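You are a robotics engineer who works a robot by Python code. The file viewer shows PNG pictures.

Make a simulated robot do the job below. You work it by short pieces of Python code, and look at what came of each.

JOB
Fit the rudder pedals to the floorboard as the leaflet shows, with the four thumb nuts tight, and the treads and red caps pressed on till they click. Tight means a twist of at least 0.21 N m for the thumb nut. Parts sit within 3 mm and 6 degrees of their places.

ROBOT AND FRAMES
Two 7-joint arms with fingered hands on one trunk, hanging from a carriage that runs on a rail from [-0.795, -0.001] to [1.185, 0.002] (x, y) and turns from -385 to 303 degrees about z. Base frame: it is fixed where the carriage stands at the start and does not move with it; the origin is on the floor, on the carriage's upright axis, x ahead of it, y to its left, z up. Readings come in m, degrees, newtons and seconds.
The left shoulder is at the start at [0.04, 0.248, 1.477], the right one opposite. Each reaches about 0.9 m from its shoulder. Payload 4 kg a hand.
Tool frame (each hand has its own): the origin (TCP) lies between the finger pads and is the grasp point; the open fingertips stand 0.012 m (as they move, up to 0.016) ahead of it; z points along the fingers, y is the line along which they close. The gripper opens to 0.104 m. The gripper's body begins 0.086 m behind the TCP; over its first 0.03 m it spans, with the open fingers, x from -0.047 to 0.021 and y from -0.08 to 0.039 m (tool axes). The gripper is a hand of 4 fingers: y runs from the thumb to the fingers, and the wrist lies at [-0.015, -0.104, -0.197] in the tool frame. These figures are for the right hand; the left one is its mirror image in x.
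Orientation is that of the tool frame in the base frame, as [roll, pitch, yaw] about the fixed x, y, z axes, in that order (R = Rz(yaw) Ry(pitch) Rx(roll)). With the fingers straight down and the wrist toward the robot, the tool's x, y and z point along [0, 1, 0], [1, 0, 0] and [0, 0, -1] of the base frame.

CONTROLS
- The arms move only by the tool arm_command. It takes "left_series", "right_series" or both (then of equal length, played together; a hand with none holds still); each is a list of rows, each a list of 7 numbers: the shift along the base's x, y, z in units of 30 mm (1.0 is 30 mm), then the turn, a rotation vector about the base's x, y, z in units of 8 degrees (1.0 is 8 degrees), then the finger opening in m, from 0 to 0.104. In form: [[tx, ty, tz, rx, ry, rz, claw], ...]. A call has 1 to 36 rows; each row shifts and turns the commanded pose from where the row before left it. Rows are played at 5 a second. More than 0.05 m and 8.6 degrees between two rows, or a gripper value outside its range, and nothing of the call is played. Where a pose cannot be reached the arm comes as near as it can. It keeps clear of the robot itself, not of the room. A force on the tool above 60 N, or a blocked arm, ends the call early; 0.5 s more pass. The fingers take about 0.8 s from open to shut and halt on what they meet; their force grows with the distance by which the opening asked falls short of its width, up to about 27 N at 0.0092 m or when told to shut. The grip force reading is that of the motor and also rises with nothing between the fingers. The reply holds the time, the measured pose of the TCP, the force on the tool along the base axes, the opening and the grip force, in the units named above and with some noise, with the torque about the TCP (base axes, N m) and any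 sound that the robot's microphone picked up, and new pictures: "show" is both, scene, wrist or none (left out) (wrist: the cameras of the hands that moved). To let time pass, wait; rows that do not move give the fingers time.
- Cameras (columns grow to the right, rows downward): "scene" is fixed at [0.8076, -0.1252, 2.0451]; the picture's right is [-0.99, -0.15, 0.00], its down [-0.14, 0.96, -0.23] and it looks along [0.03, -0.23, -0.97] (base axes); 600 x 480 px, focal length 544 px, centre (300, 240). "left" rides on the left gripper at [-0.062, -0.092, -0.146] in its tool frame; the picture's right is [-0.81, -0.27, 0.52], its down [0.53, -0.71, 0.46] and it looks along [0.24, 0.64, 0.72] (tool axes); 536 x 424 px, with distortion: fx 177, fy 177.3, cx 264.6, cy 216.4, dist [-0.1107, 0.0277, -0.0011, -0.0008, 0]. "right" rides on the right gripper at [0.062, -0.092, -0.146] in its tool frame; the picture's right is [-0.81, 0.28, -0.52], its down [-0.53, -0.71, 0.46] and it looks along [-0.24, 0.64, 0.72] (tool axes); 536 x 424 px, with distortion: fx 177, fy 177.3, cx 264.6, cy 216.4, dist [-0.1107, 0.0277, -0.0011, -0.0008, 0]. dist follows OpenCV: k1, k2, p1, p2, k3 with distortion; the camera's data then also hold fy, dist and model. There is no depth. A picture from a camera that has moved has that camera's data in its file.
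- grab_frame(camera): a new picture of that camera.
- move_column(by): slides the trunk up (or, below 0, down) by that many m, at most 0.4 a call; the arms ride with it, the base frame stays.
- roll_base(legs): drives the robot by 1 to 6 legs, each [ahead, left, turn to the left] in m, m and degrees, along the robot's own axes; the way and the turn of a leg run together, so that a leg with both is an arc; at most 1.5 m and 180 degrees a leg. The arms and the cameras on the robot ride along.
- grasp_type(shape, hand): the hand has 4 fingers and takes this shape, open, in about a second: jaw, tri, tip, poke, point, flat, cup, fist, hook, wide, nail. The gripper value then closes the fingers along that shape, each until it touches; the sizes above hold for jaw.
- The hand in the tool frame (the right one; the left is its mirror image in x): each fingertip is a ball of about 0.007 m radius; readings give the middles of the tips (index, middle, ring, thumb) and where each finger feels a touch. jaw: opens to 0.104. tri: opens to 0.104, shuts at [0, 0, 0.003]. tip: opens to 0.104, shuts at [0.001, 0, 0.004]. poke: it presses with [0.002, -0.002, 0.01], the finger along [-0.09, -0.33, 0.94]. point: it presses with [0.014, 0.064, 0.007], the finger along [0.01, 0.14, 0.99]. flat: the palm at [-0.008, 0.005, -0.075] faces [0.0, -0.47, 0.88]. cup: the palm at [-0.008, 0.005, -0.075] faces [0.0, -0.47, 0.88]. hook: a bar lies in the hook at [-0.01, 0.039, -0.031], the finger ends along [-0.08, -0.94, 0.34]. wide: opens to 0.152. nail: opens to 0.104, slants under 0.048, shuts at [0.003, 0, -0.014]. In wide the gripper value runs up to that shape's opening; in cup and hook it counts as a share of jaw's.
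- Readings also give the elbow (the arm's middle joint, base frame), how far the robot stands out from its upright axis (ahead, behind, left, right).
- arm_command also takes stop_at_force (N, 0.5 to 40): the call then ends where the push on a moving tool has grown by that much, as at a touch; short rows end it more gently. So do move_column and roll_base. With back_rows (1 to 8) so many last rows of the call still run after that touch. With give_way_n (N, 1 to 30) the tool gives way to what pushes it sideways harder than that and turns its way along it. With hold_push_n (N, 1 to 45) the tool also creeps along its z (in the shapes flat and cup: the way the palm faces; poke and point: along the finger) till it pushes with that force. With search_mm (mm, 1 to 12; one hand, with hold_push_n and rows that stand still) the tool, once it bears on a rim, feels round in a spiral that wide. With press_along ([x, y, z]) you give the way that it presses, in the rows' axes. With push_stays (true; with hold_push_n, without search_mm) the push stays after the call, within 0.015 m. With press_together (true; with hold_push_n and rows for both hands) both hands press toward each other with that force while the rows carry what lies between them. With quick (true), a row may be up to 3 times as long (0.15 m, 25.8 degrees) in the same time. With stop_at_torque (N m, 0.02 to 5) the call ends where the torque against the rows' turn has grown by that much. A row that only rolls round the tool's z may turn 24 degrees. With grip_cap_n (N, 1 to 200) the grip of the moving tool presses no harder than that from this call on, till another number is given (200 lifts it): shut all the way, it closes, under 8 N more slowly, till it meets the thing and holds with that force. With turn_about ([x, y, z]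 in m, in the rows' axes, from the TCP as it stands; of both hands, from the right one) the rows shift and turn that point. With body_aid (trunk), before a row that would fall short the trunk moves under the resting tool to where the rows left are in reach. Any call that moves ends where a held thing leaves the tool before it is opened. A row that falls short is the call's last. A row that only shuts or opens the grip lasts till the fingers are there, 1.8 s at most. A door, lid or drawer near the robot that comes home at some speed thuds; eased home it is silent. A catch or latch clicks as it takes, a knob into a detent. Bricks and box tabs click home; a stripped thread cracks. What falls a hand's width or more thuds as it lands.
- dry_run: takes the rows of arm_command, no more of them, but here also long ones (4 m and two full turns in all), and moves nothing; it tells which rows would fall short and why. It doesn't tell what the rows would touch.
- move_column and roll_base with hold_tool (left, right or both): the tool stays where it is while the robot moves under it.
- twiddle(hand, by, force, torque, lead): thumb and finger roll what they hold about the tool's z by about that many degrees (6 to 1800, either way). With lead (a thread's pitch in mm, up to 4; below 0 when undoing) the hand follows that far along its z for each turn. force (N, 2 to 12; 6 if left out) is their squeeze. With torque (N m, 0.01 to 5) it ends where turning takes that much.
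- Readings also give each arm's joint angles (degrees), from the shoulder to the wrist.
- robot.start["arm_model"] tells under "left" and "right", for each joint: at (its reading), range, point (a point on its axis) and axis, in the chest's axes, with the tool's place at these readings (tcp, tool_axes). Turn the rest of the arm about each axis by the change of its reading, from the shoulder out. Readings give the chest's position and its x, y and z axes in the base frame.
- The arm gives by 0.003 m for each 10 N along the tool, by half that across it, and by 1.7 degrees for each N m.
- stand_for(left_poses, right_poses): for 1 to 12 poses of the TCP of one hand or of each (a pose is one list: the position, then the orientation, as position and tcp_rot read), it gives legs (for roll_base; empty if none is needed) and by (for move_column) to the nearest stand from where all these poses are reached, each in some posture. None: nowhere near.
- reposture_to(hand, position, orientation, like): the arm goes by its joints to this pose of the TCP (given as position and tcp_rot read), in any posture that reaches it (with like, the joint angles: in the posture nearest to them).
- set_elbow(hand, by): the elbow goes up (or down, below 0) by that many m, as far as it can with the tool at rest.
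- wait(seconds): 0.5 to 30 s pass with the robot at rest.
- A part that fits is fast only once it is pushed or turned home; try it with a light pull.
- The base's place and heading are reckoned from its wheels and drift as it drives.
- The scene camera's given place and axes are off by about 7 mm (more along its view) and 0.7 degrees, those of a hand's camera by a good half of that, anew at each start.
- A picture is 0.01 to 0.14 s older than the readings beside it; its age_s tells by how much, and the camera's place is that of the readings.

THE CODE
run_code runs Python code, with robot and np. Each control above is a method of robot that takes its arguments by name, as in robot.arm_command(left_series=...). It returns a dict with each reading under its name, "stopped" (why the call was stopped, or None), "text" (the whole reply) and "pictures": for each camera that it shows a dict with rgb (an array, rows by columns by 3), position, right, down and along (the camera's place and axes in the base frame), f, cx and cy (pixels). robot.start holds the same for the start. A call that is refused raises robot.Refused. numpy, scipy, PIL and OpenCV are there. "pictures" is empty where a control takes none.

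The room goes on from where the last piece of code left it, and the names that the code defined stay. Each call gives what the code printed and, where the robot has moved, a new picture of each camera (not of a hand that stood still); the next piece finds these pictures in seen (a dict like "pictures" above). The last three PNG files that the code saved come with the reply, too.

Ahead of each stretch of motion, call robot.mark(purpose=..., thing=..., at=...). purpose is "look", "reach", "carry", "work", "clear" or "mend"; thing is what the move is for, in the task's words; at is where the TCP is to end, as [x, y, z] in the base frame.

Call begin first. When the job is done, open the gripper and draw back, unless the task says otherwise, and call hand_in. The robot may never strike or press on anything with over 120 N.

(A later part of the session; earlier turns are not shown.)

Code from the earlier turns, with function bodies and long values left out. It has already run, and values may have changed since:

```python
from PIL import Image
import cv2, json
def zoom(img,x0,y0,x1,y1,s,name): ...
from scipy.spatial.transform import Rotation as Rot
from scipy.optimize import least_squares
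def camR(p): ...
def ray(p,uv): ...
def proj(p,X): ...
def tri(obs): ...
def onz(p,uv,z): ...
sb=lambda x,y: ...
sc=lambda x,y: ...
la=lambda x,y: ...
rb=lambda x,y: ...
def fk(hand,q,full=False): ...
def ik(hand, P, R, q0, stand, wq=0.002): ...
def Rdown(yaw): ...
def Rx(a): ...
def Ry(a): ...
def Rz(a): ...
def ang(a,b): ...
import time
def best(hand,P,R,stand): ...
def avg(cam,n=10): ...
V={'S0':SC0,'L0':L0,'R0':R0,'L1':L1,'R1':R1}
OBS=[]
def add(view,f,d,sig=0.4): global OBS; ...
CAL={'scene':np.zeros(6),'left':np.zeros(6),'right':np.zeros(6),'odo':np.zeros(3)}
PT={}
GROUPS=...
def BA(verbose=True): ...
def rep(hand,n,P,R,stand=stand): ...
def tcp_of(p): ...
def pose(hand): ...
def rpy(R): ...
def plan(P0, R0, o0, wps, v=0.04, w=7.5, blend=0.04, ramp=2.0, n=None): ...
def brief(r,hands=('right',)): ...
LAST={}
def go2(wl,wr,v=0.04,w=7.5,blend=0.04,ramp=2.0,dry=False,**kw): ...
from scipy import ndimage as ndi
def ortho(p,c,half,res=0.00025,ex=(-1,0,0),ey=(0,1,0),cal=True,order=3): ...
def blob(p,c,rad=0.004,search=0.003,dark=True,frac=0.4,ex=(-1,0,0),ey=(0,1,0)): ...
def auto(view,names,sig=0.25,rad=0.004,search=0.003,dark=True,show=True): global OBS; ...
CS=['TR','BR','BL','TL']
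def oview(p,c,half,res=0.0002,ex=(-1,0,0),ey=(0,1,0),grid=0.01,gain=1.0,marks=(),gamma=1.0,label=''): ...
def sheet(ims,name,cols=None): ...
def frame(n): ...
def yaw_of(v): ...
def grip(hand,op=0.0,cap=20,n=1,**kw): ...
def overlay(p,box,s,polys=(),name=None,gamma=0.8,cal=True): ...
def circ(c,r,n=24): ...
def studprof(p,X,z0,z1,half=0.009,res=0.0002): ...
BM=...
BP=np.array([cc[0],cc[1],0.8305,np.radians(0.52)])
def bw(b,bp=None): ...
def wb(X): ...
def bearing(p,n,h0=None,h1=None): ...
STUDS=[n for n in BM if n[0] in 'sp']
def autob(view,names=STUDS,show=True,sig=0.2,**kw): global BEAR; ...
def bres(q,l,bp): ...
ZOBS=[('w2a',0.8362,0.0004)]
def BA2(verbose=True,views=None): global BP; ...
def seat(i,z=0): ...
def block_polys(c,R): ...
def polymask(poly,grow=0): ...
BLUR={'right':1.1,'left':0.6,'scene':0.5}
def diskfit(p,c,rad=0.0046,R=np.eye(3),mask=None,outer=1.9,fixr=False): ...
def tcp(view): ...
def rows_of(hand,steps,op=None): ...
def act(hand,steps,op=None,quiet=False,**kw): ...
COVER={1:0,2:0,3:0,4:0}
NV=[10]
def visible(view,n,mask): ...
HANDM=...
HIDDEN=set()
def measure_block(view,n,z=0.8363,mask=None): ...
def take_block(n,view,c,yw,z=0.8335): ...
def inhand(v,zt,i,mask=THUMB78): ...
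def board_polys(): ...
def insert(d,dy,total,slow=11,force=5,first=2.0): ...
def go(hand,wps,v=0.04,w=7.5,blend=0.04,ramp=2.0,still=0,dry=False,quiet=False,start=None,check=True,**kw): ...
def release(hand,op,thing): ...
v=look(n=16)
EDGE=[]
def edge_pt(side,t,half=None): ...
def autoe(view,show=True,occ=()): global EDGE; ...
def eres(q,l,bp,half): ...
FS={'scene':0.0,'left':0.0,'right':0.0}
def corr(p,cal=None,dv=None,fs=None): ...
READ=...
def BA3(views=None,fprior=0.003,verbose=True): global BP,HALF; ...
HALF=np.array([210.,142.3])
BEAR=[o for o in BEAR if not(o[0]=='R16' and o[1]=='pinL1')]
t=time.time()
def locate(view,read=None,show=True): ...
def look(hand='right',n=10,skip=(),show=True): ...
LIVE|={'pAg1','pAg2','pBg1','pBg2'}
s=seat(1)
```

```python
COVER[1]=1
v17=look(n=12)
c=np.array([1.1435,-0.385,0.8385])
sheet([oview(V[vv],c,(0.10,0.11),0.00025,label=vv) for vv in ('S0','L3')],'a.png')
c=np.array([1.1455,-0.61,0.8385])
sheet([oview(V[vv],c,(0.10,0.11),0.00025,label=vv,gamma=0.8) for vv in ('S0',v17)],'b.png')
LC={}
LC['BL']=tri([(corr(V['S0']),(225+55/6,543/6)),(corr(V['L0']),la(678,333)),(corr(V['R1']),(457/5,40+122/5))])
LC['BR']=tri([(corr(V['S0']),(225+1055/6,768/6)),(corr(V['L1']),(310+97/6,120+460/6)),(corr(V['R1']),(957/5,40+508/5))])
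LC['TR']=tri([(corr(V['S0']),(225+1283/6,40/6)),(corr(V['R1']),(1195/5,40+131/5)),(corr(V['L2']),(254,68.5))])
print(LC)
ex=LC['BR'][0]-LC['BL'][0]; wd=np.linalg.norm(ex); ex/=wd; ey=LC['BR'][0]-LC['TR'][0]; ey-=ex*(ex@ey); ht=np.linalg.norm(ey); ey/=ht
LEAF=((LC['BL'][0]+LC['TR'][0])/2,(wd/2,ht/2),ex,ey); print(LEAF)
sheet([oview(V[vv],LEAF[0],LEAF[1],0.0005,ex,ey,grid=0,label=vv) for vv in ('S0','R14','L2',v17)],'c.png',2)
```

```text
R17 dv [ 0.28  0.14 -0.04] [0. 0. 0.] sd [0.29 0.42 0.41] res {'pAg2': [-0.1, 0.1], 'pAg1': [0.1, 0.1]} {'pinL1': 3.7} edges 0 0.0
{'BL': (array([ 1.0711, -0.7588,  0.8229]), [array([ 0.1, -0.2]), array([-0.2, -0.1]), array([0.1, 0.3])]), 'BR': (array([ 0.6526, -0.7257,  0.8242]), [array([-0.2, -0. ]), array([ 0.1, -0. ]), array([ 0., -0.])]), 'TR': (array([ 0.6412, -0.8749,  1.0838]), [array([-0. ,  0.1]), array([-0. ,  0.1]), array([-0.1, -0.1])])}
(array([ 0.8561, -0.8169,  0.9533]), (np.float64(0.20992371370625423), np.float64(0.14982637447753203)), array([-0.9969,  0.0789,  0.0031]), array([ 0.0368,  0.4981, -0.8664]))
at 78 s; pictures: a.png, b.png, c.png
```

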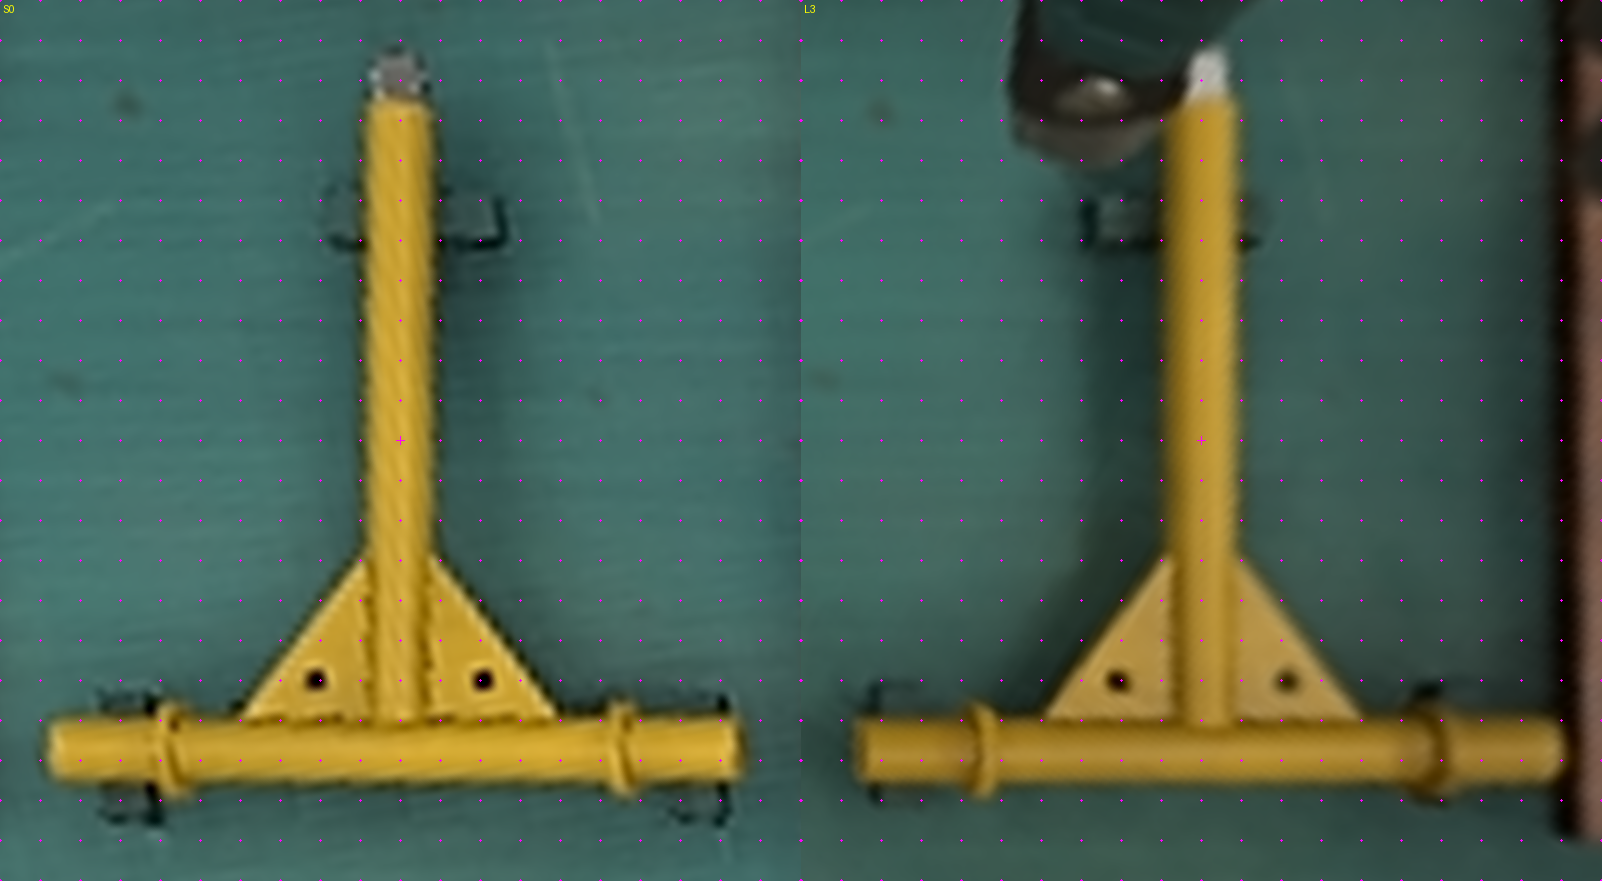

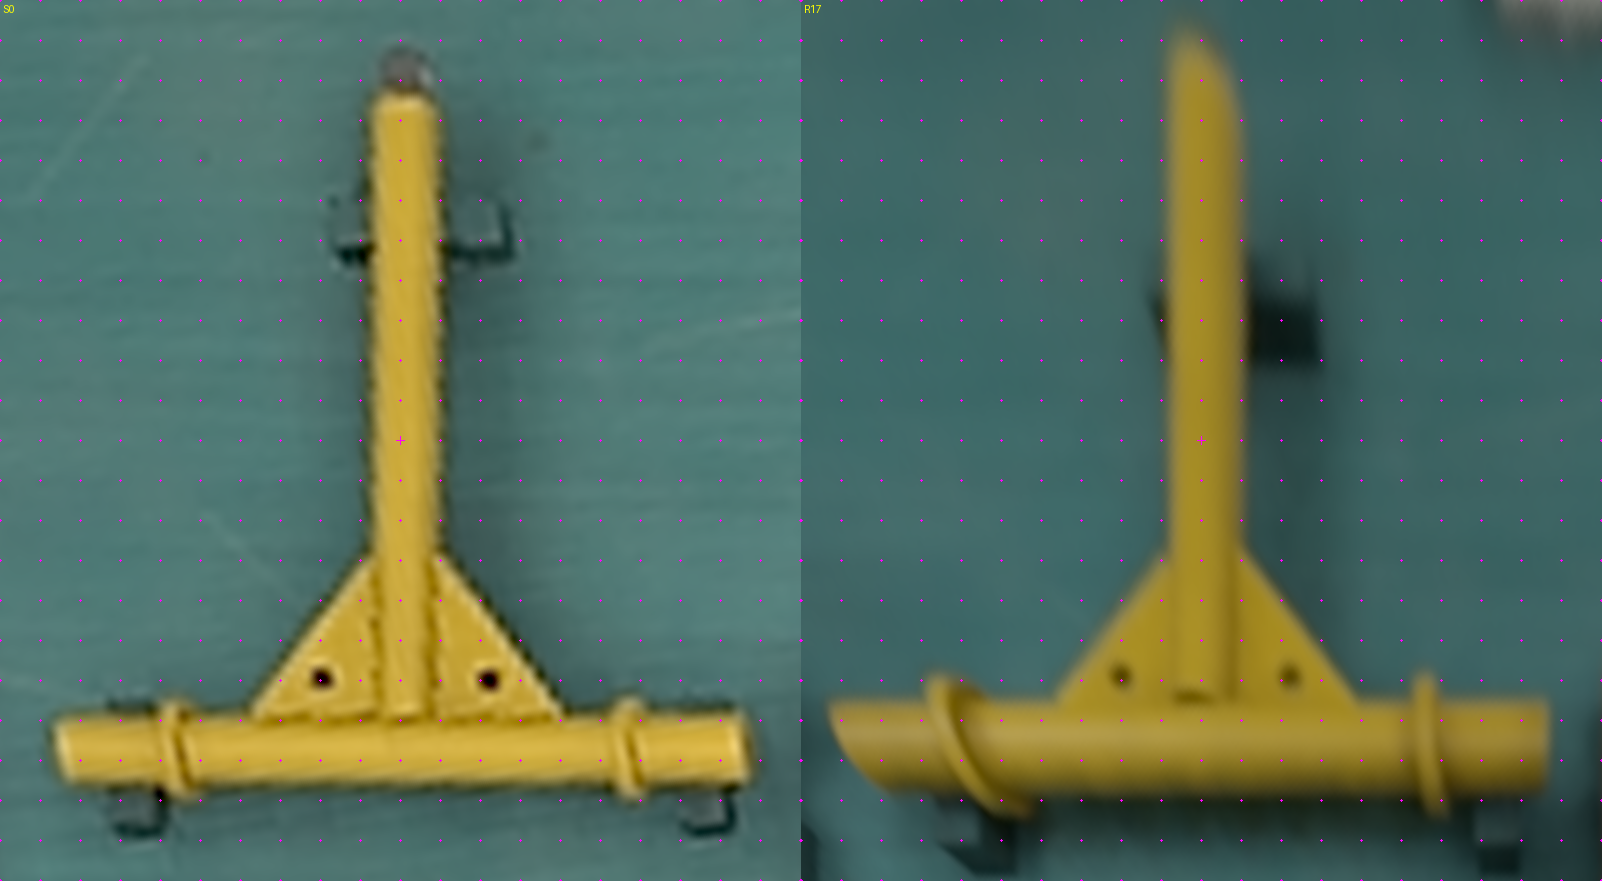

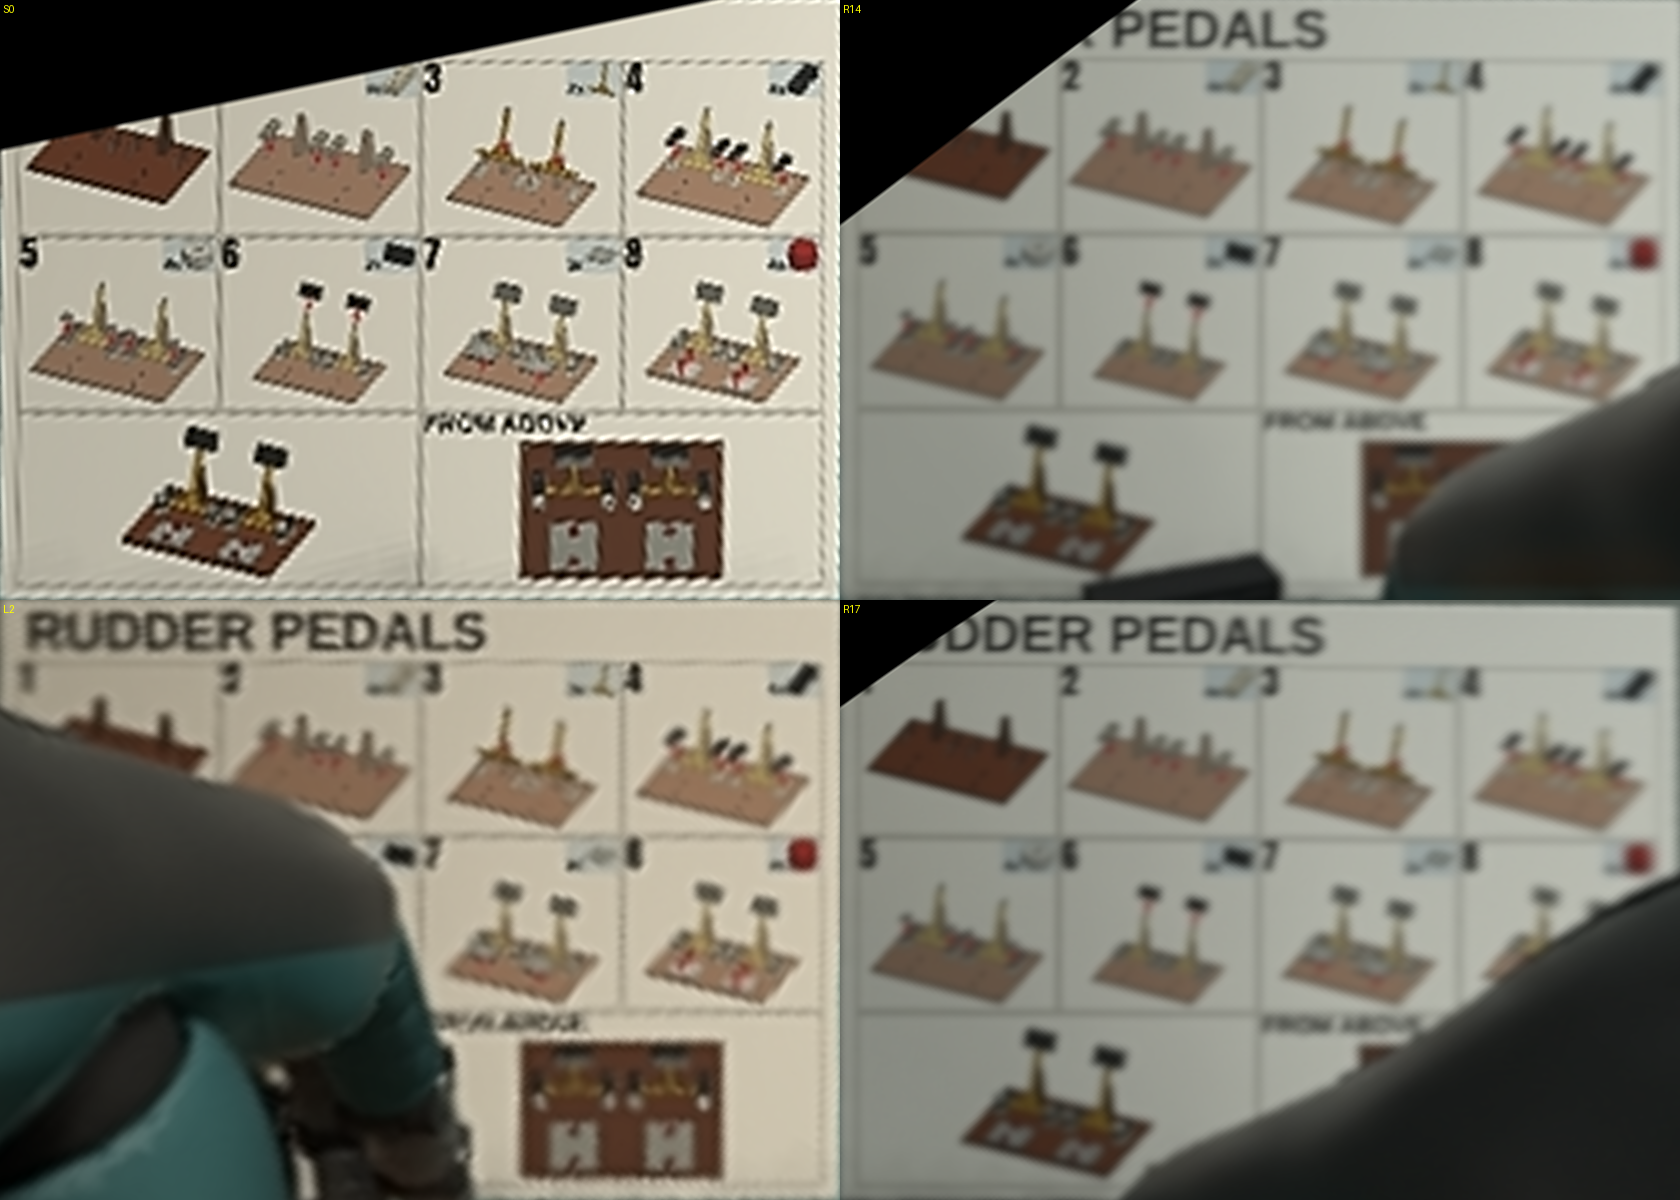

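```python
cR=bw([-108,-75,60]); cL=bw([92,-75,60])
sheet([oview(V[vv],c_,(0.06,0.07),0.00025,(0,-1,0),(0,0,-1),label=vv) for vv,c_ in (('R13',cR),('R11',cR),('L0',cR),('R12',cL),('L3',bw([-92,-75,60])),('R2',cR))],'a.png',3)
sheet([oview(V[vv],bw([x_,-90,113]),(0.025,0.035),0.00015,label=vv) for vv,x_ in (('S0',100),('S0',-100),('L2',-100),('R9',-100),('R14',100))],'b.png')
sheet([overlay(V[v17],(60,140,170,230),8),overlay(V['R16'],(70,160,180,250),8)],'c.png')
```

```text
at 78 s; pictures: a.png, b.png, c.png
```

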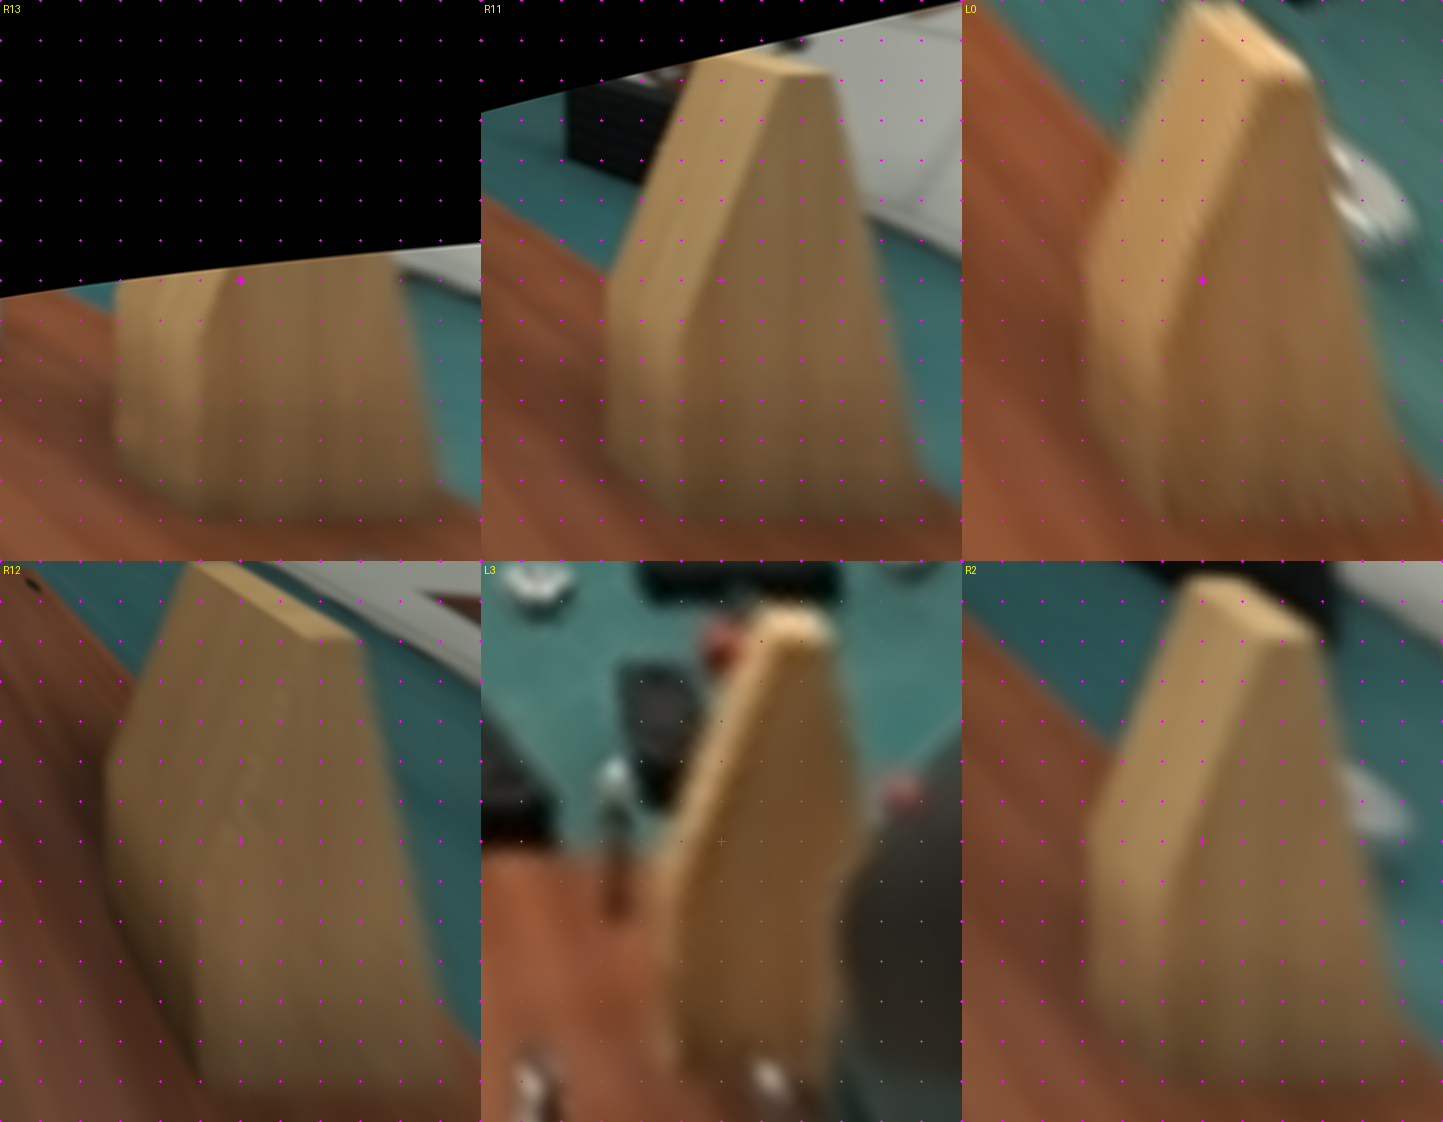

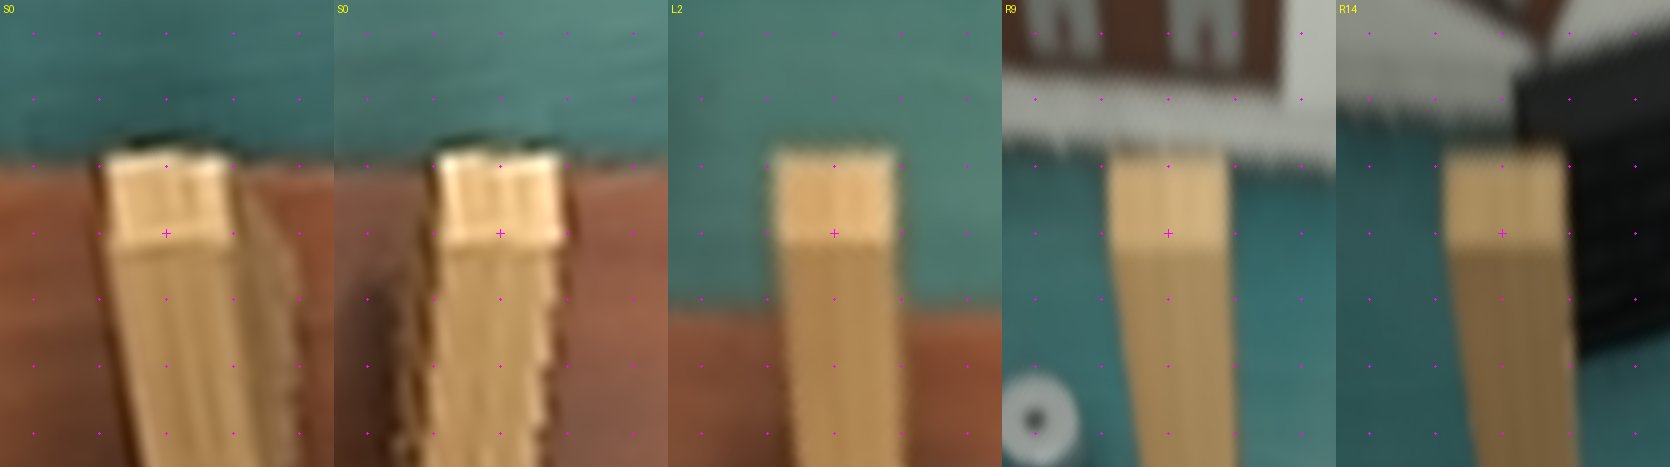

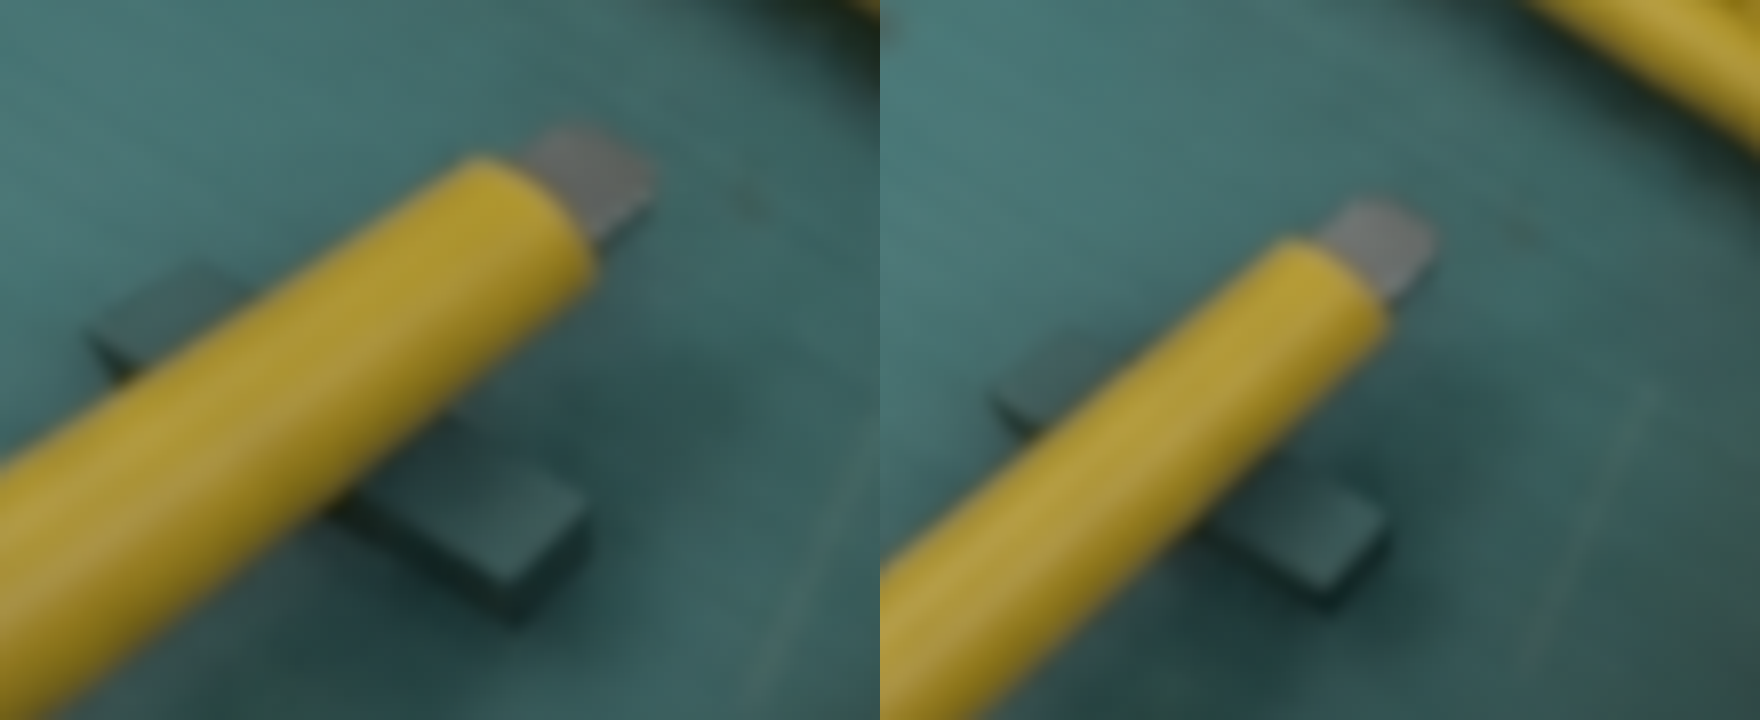

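```python
release('right',0.088,'fourth white saddle block')
P,R=pose('right')
cb=(PT['b3a']+PT['b3b'])/2; yb=yaw_of(PT['b3a']-PT['b3b'])
gB=(PT['pBg1']+PT['pBg2'])/2; print(gB,PT['pBg1']-PT['pBg2'],cb,yb)
robot.mark(purpose='reach',thing='first yellow pedal arm (left hand), black clamp block (right hand)',at=[gB[0],gB[1]-0.0485,0.841])
wl=[([1.19,-0.39,0.99],None,None),([gB[0],gB[1]-0.0485,0.885],Rdown(-90),0.05)]
wr=[([P[0],P[1],0.90],None,None),([0.995,-0.395,0.905],None,None),([0.66,-0.385,0.905],Rdown(3),None),([cb[0]+0.02,cb[1]+0.01,0.895],Rdown(yb),None),([cb[0],cb[1],0.875],None,None)]
go2(wl,wr,blend=0.025,dry=True)
```

```text
released [1.006, -0.4679, 0.846] 0.0883 [0.3, 0.3, 0.4] []
[ 1.1436 -0.3247  0.8393] [ 0.0421 -0.     -0.    ] [ 0.4494 -0.4454  0.8367] 12.013306960516829
20 every row is in reach
left fingertips at the last pose, as now bent (base frame): [[1.111, -0.367, 0.881], [1.111, -0.384, 0.881], [1.11, -0.4, 0.885], [1.176, -0.373, 0.882]]
right fingertips at the last pose, as now bent (base frame): [[0.469, -0.493, 0.872], [0.451, -0.497, 0.873], [0.424, -0.443, 0.933], [0.438, -0.394, 0.873]]
at 80 s; pictures: scene, right
```

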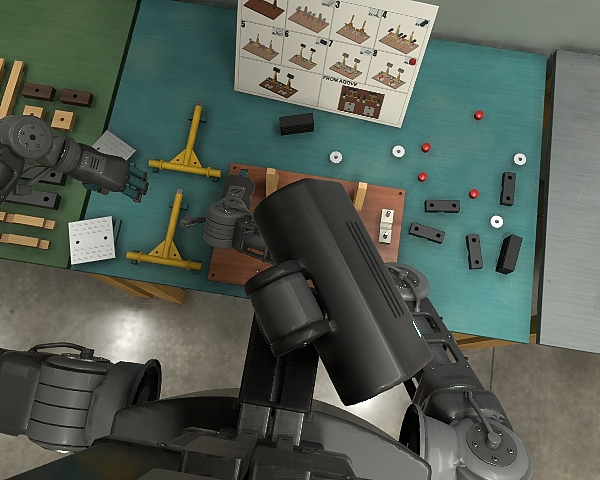

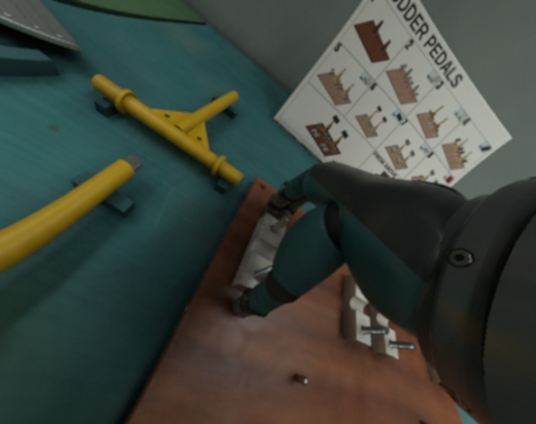

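```python
r=go2(wl,wr,blend=0.025)
vl=look('left',skip=['pBg1','pBg2','pAg1','pAg2']); vr=look('right',skip=['b3a','b3b'])
P,R=tcp(vl); print(P,rpy(R))
G=[diskfit(V[vl],PT[n],rad=0.0026) for n in ('pBg1','pBg2')]; print([(np.round((g[0]-PT[n])*1000,1),np.round(g[1:],2)) for g,n in zip(G,('pBg1','pBg2'))])
c=np.array([1.1435,-0.385,0.8385])
sheet([oview(V[vl],c,(0.10,0.11),0.00025)],'a.png')
```

```text
t=84.0 stopped=None
 left: pos [1.1422, -0.3734, 0.8855] rot [-180.0, 0.1, -89.6] F [-0.2, 0.2, 0.6] T [0.02, -0.02, 0.01] open 0.0487 grip 0.1 q [1.3, 63.2, -25.9, 102.0, 95.6, -63.7, -80.4]
 right: pos [0.4494, -0.444, 0.875] rot [179.8, 0.2, 12.0] F [0.2, 0.7, -0.1] T [-0.05, 0.0, 0.03] open 0.0883 grip 0.0 q [46.9, 78.6, -88.8, 109.0, 26.9, -25.7, 56.8]
   left joints allow a turn about the tool's z of: [130.0, -210.0]
   right joints allow a turn about the tool's z of: [150.0, -10.0]
 chest z 1.3488
L18 dv [-0.45  0.75  0.09] [ 0.   -0.01 -0.01] sd [0.51 0.25 0.44] res {'BL': [0.0, 0.1]} {'pinL2': -0.1} edges 10 0.1
R19 dv [ 1.08  0.53 -0.2 ] [-0.   -0.01  0.01] sd [0.23 0.33 0.36] res {'b1a': [-0.2, -0.0], 'b2a': [0.0, -0.0], 'b1b': [0.1, -0.0], 'b2b': [-0.1, -0.0], 'TR': [0.0, 0.0]} {} edges 5 0.32
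[ 1.1429 -0.3737  0.8851] [-179.88    0.15  -89.7 ]
[(array([-0., -0.,  0.]), array([   5.66, -117.73,    0.05])), (array([-0.5, -0.1,  0. ]), array([  6.09, -88.15,   0.08]))]
at 84 s; pictures: scene, right, left, a.png
```

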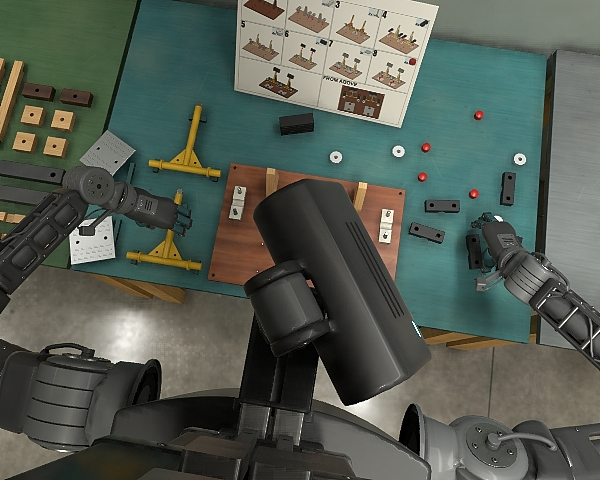

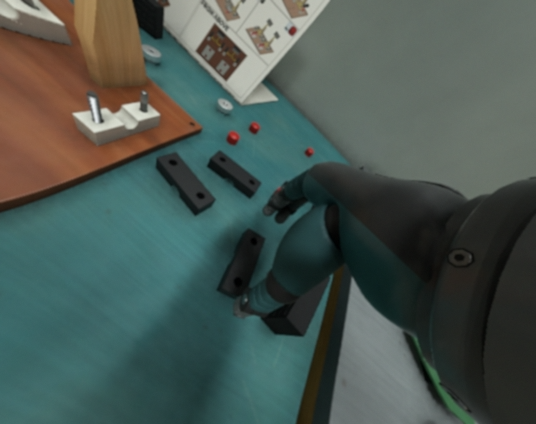

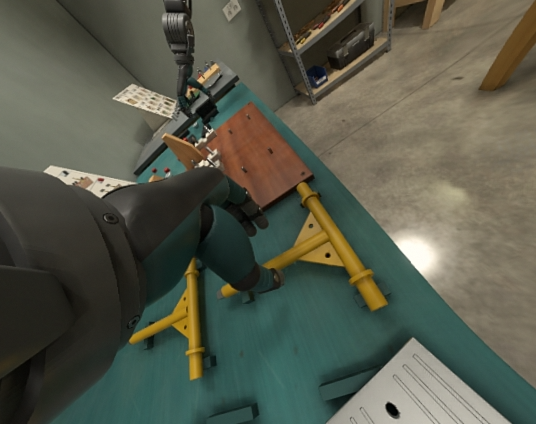

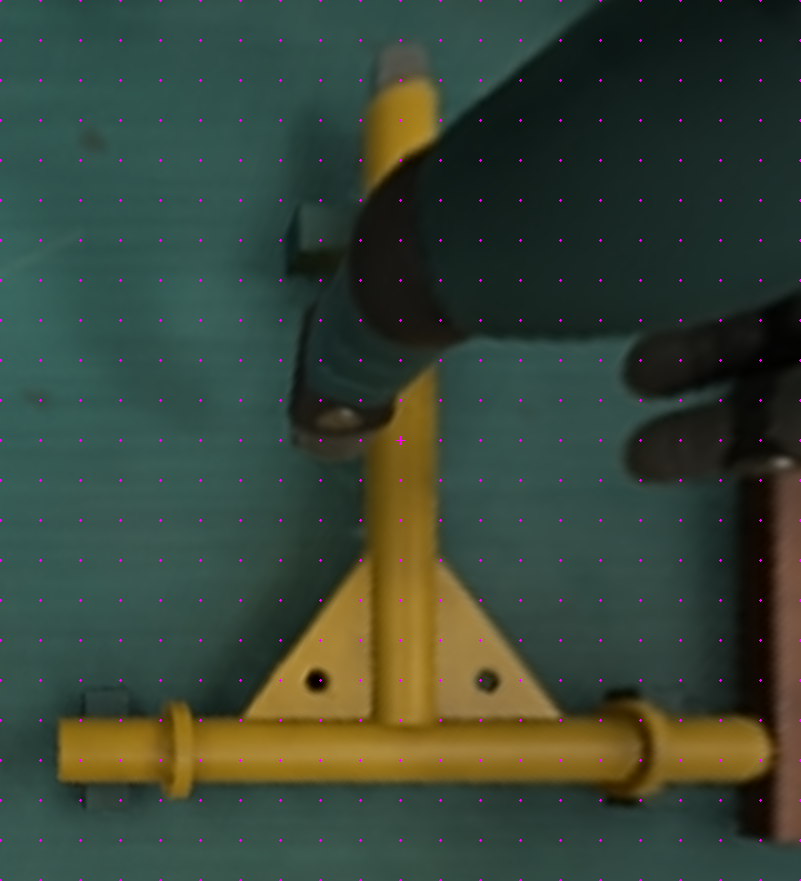

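```python
robot.mark(purpose='reach',thing='first yellow pedal arm',at=[1.1434,-0.3735,0.841])
r=go('left',[([1.1434,-0.3735,0.86],Rdown(-90),None),([1.1434,-0.3735,0.841],None,None)],v=0.005,w=2,ramp=0.5,blend=0.004,start=vl,stop_at_force=4)
assert r['stopped'] is None
r=grip('left',0.0,200)
vl=look('left',skip=['pBg1','pBg2','pAg1','pAg2'])
overlay(V[vl],(200,150,440,370),5,[],'a.png')
```

```text
t=86.7 stopped=None
 left: pos [1.1425, -0.3734, 0.8417] rot [-180.0, 0.3, -90.1] F [-0.8, 0.8, 0.2] T [0.0, 0.03, 0.0] open 0.0487 grip 0.1 q [2.3, 58.3, -28.5, 95.5, 93.2, -63.1, -85.2]
   left joints allow a turn about the tool's z of: [130.0, -180.0]
 chest z 1.3488
t=88.6 stopped=None
 left: pos [1.1429, -0.373, 0.8412] rot [-180.0, 0.3, -90.2] F [-0.8, 0.3, -0.2] T [-0.01, 0.03, -0.05] open 0.0088 grip 26.5 q [2.3, 58.3, -28.5, 95.5, 93.2, -63.2, -85.3]
   left_mean force: [-0.23, 0.03, -0.06]
   left_touch: [[-0.0046, 0.0063, 0.003], [0.0109, 0.0055, 0.0027], [0.0269, 0.004, -0.0009], [0.0, -0.01, 0.0021]]
   right_mean force: [0.13, 0.01, -0.12]
   left joints allow a turn about the tool's z of: [130.0, -180.0]
 chest z 1.3487
[[-0.0051, 0.0095, 0.0038], [0.0107, 0.0103, 0.0027], [0.0278, 0.009, 0.0007], [-0.0007, -0.0135, 0.0034]]
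L20 dv [-0.92  2.17  0.05] [ 0.   -0.   -0.01] sd [0.74 0.25 0.44] res {'BL': [0.2, -0.1]} {'pinL1': 0.1, 'pinL2': -0.1} edges 11 0.13
at 89 s; pictures: scene, left, a.png
```

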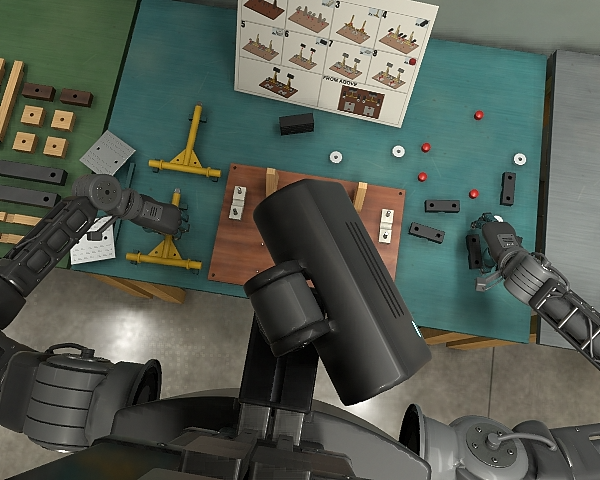

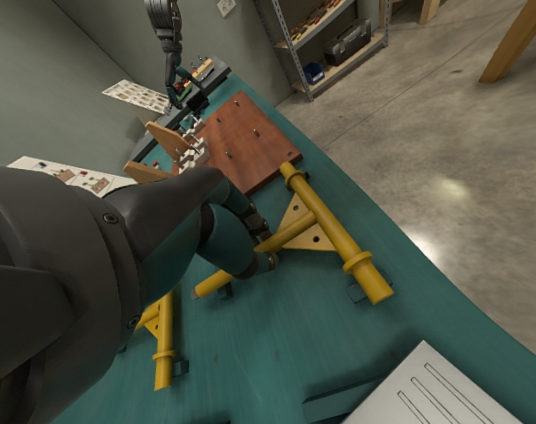

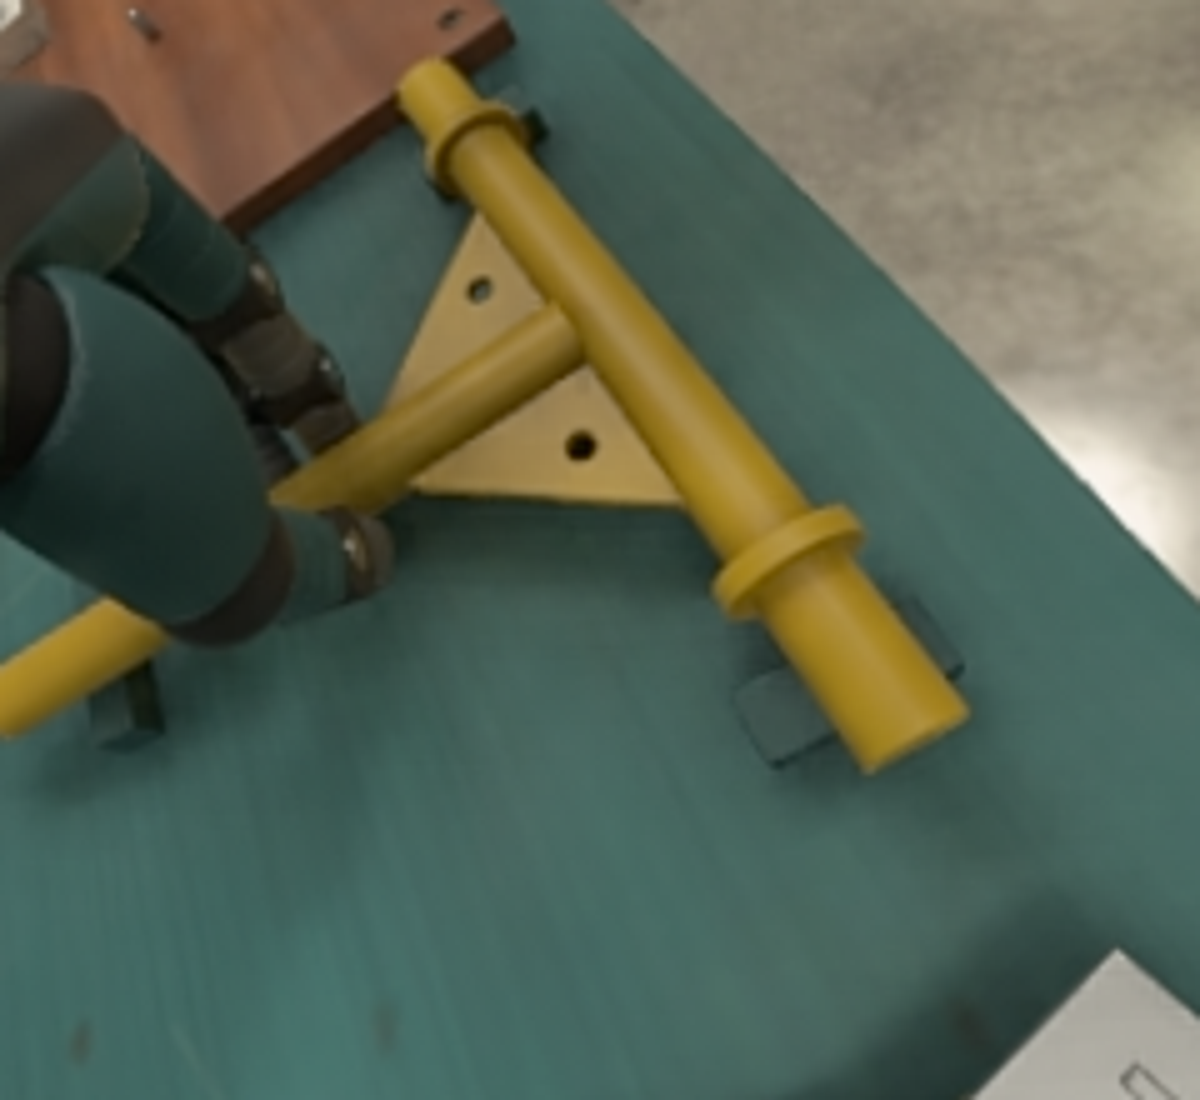

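```python
def ring(c,axis,r,n=20):
    a=np.linspace(0,2*np.pi,n,endpoint=False); u=np.zeros(3); w_=np.zeros(3); u[(axis+1)%3]=1; w_[(axis+2)%3]=1
    return np.array(c,float)+r/np.sqrt(np.cos(np.pi/n))*(np.cos(a)[:,None]*u+np.sin(a)[:,None]*w_)
def pedal_model(L=85,rt=8,rs=8,cx=56,ct=2,rc=11.5,Ls=162,gx=39,gy=48):
    H=[]
    xs=np.linspace(-L,L,9)
    for a,b in zip(xs[:-1],xs[1:]): H.append(np.r_[ring([a,0,0],0,rt),ring([b,0,0],0,rt)])
    ys=np.linspace(0,Ls,7)
    for a,b in zip(ys[:-1],ys[1:]): H.append(np.r_[ring([0,a,0],1,rs),ring([0,b,0],1,rs)])
    for s_ in (-1,1):
        H.append(np.r_[ring([s_*cx-ct,0,0],0,rc),ring([s_*cx+ct,0,0],0,rc)])
        H.append(np.array([[x*s_,y,z] for x,y in ((0,8),(gx,8),(8,gy),(0,gy)) for z in (-1.2,1.2)]))
    return [h/1000 for h in H]
def render(q,hulls,P,R,box,blur,ss=4):
    x0,y0,x1,y1=box; m=np.zeros(((y1-y0)*ss,(x1-x0)*ss),np.uint8)
    uv=proj(q,np.concatenate(hulls)@R.T+P); k=0
    for h in hulls:
        u=uv[k:k+len(h)]; k+=len(h); u=((u-[x0,y0])*ss-0.5)
        if np.abs(u).max()>20000: continue
        u=u[cv2.convexHull(u.astype(np.float32),returnPoints=False)[:,0]]
        cv2.fillConvexPoly(m,np.round(u*16).astype(np.int32),255,cv2.LINE_8,4)
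    m=m.astype(np.float32)/255
    m=cv2.GaussianBlur(m,(0,0),0.5*ss); m=np.clip((m-0.6)*2.5+0.5,0,1)   # undo the half sub-pixel growth of the fill
    m=cv2.GaussianBlur(m,(0,0),blur*ss)
    return cv2.resize(m,(x1-x0,y1-y0),interpolation=cv2.INTER_AREA)
def yellow(p):
    a=p['rgb']; y=(a[...,1]-a[...,2])/(a[...,1]+a[...,2]+10)
    return np.clip((y-0.2)/0.2,0,1)*np.clip((a[...,0]-a[...,1]+5)/10,0,1)
def silfit(view,hulls,P,R,target,mask=None,prior=(3,3,3,2,2,2),pts=(),band=4,name=None,iters=8,blur=None):
    p=V[view]; q=corr(p); uv=proj(q,np.concatenate(hulls)@R.T+P)
    x0,y0=np.maximum(np.floor(uv.min(0)).astype(int)-12,0); x1,y1=np.minimum(np.ceil(uv.max(0)).astype(int)+12,[p['rgb'].shape[1],p['rgb'].shape[0]])
    box=(int(x0),int(y0),int(x1),int(y1)); T=target[y0:y1,x0:x1]; M=np.ones(T.shape,bool) if mask is None else ~mask[y0:y1,x0:x1]
    x=np.zeros(6); pr=np.array(prior,float); pose_=lambda x:(P+x[:3]/1000,Rot.from_rotvec(np.radians(x[3:])).as_matrix()@R)
    for it in range(iters):
        extra=[2.0,1.5,1.0][it] if it<3 else 0.5
        bl=np.hypot(blur or BLUR[p['cam']],extra); Tb=cv2.GaussianBlur(T.astype(np.float32),(0,0),extra)
        m=render(q,hulls,*pose_(x),box,bl); use=M&(m>0.03)&(m<0.97)
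        def f(x,m=None):
            m=render(q,hulls,*pose_(x),box,bl) if m is None else m; Pp,Rp=pose_(x)
            return np.r_[(m-Tb)[use]/0.5,x/pr,np.concatenate([(proj(q,Pp+Rp@a)-b)/0.15 for a,b in pts]) if pts else []]
        r0=f(x,m); J=np.stack([(f(x+0.4*e)-f(x-0.4*e))/0.8 for e in np.eye(6)],1)
        w_=1/(1+(r0/0.5)**2); w_[use.sum():use.sum()+6]=1; w_[use.sum()+6:]=1/(1+(r0[use.sum()+6:]/3)**2)
        H=J.T@(J*w_[:,None]); x=x-np.linalg.solve(H,J.T@(w_*r0))
    m=render(q,hulls,*pose_(x),box,0.5)
    if name:
        s=max(1,min(6,int(800/max(T.shape)))); im=cv2.resize(np.clip(255*(np.clip(p['rgb'][y0:y1,x0:x1],0,255)/255)**0.8,0,255).astype(np.uint8),None,fx=s,fy=s,interpolation=cv2.INTER_CUBIC)
        mm=cv2.resize(m,None,fx=s,fy=s,interpolation=cv2.INTER_CUBIC)>0.5; e=mm^ndi.binary_erosion(mm); Mm=cv2.resize(M.astype(np.uint8),None,fx=s,fy=s,interpolation=cv2.INTER_NEAREST)>0
        im[e&Mm]=[255,0,255]; im[e&~Mm]=[0,255,255]
        df=cv2.resize(np.clip(128+127*(T-m)*M,0,255).astype(np.uint8),None,fx=s,fy=s,interpolation=cv2.INTER_NEAREST)
        Image.fromarray(np.concatenate([im,np.repeat(df[...,None],3,2)],1)).save(name)
    print('fit',x.round(2),'sd',np.sqrt(np.diag(np.linalg.inv(H))).round(2),'rms',np.sqrt((r0[:use.sum()]**2).mean()/4).round(3))
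    return pose_(x)
PED=pedal_model()
LMASK_PED=polymask([(0,150),(200,160),(225,165),(255,195),(275,225),(278,236),(283,252),(281,268),(255,278),(235,281),(200,262),(150,310),(100,380),(0,424)],2.5)
Pp0=np.array([1.1434,-0.3075,0.838]); Rp0=Rz(180)
pp,Rp=silfit('L18',PED,Pp0,Rp0,yellow(V['L18']),polymask([(0,150),(225,165),(275,225),(286,290),(250,297),(200,262),(150,310),(0,424)],2.5),name='b.png'); print(pp,rpy(Rp@Rp0.T))
pp,Rp=silfit(vl,PED,Pp0,Rp0,yellow(V[vl]),LMASK_PED,name='a.png'); print(pp,rpy(Rp@Rp0.T))
P,R=tcp(vl); print('in tool',R.T@(pp-P)*1000)
```

```text
fit [ 0.21 -0.03 -0.64  0.18 -0.27 -0.07] sd [0.14 0.08 0.52 0.27 0.47 0.07] rms 0.232
[ 1.1436 -0.3075  0.8374] [ 0.18 -0.27 -0.07]
fit [ 0.17  0.53 -1.53 -0.28 -0.23  2.22] sd [0.11 0.07 0.3  0.15 0.34 0.06] rms 0.237
[ 1.1436 -0.307   0.8365] [-0.28 -0.23  2.22]
in tool [-66.2018   1.2529   4.7751]
at 89 s; pictures: b.png, a.png
```

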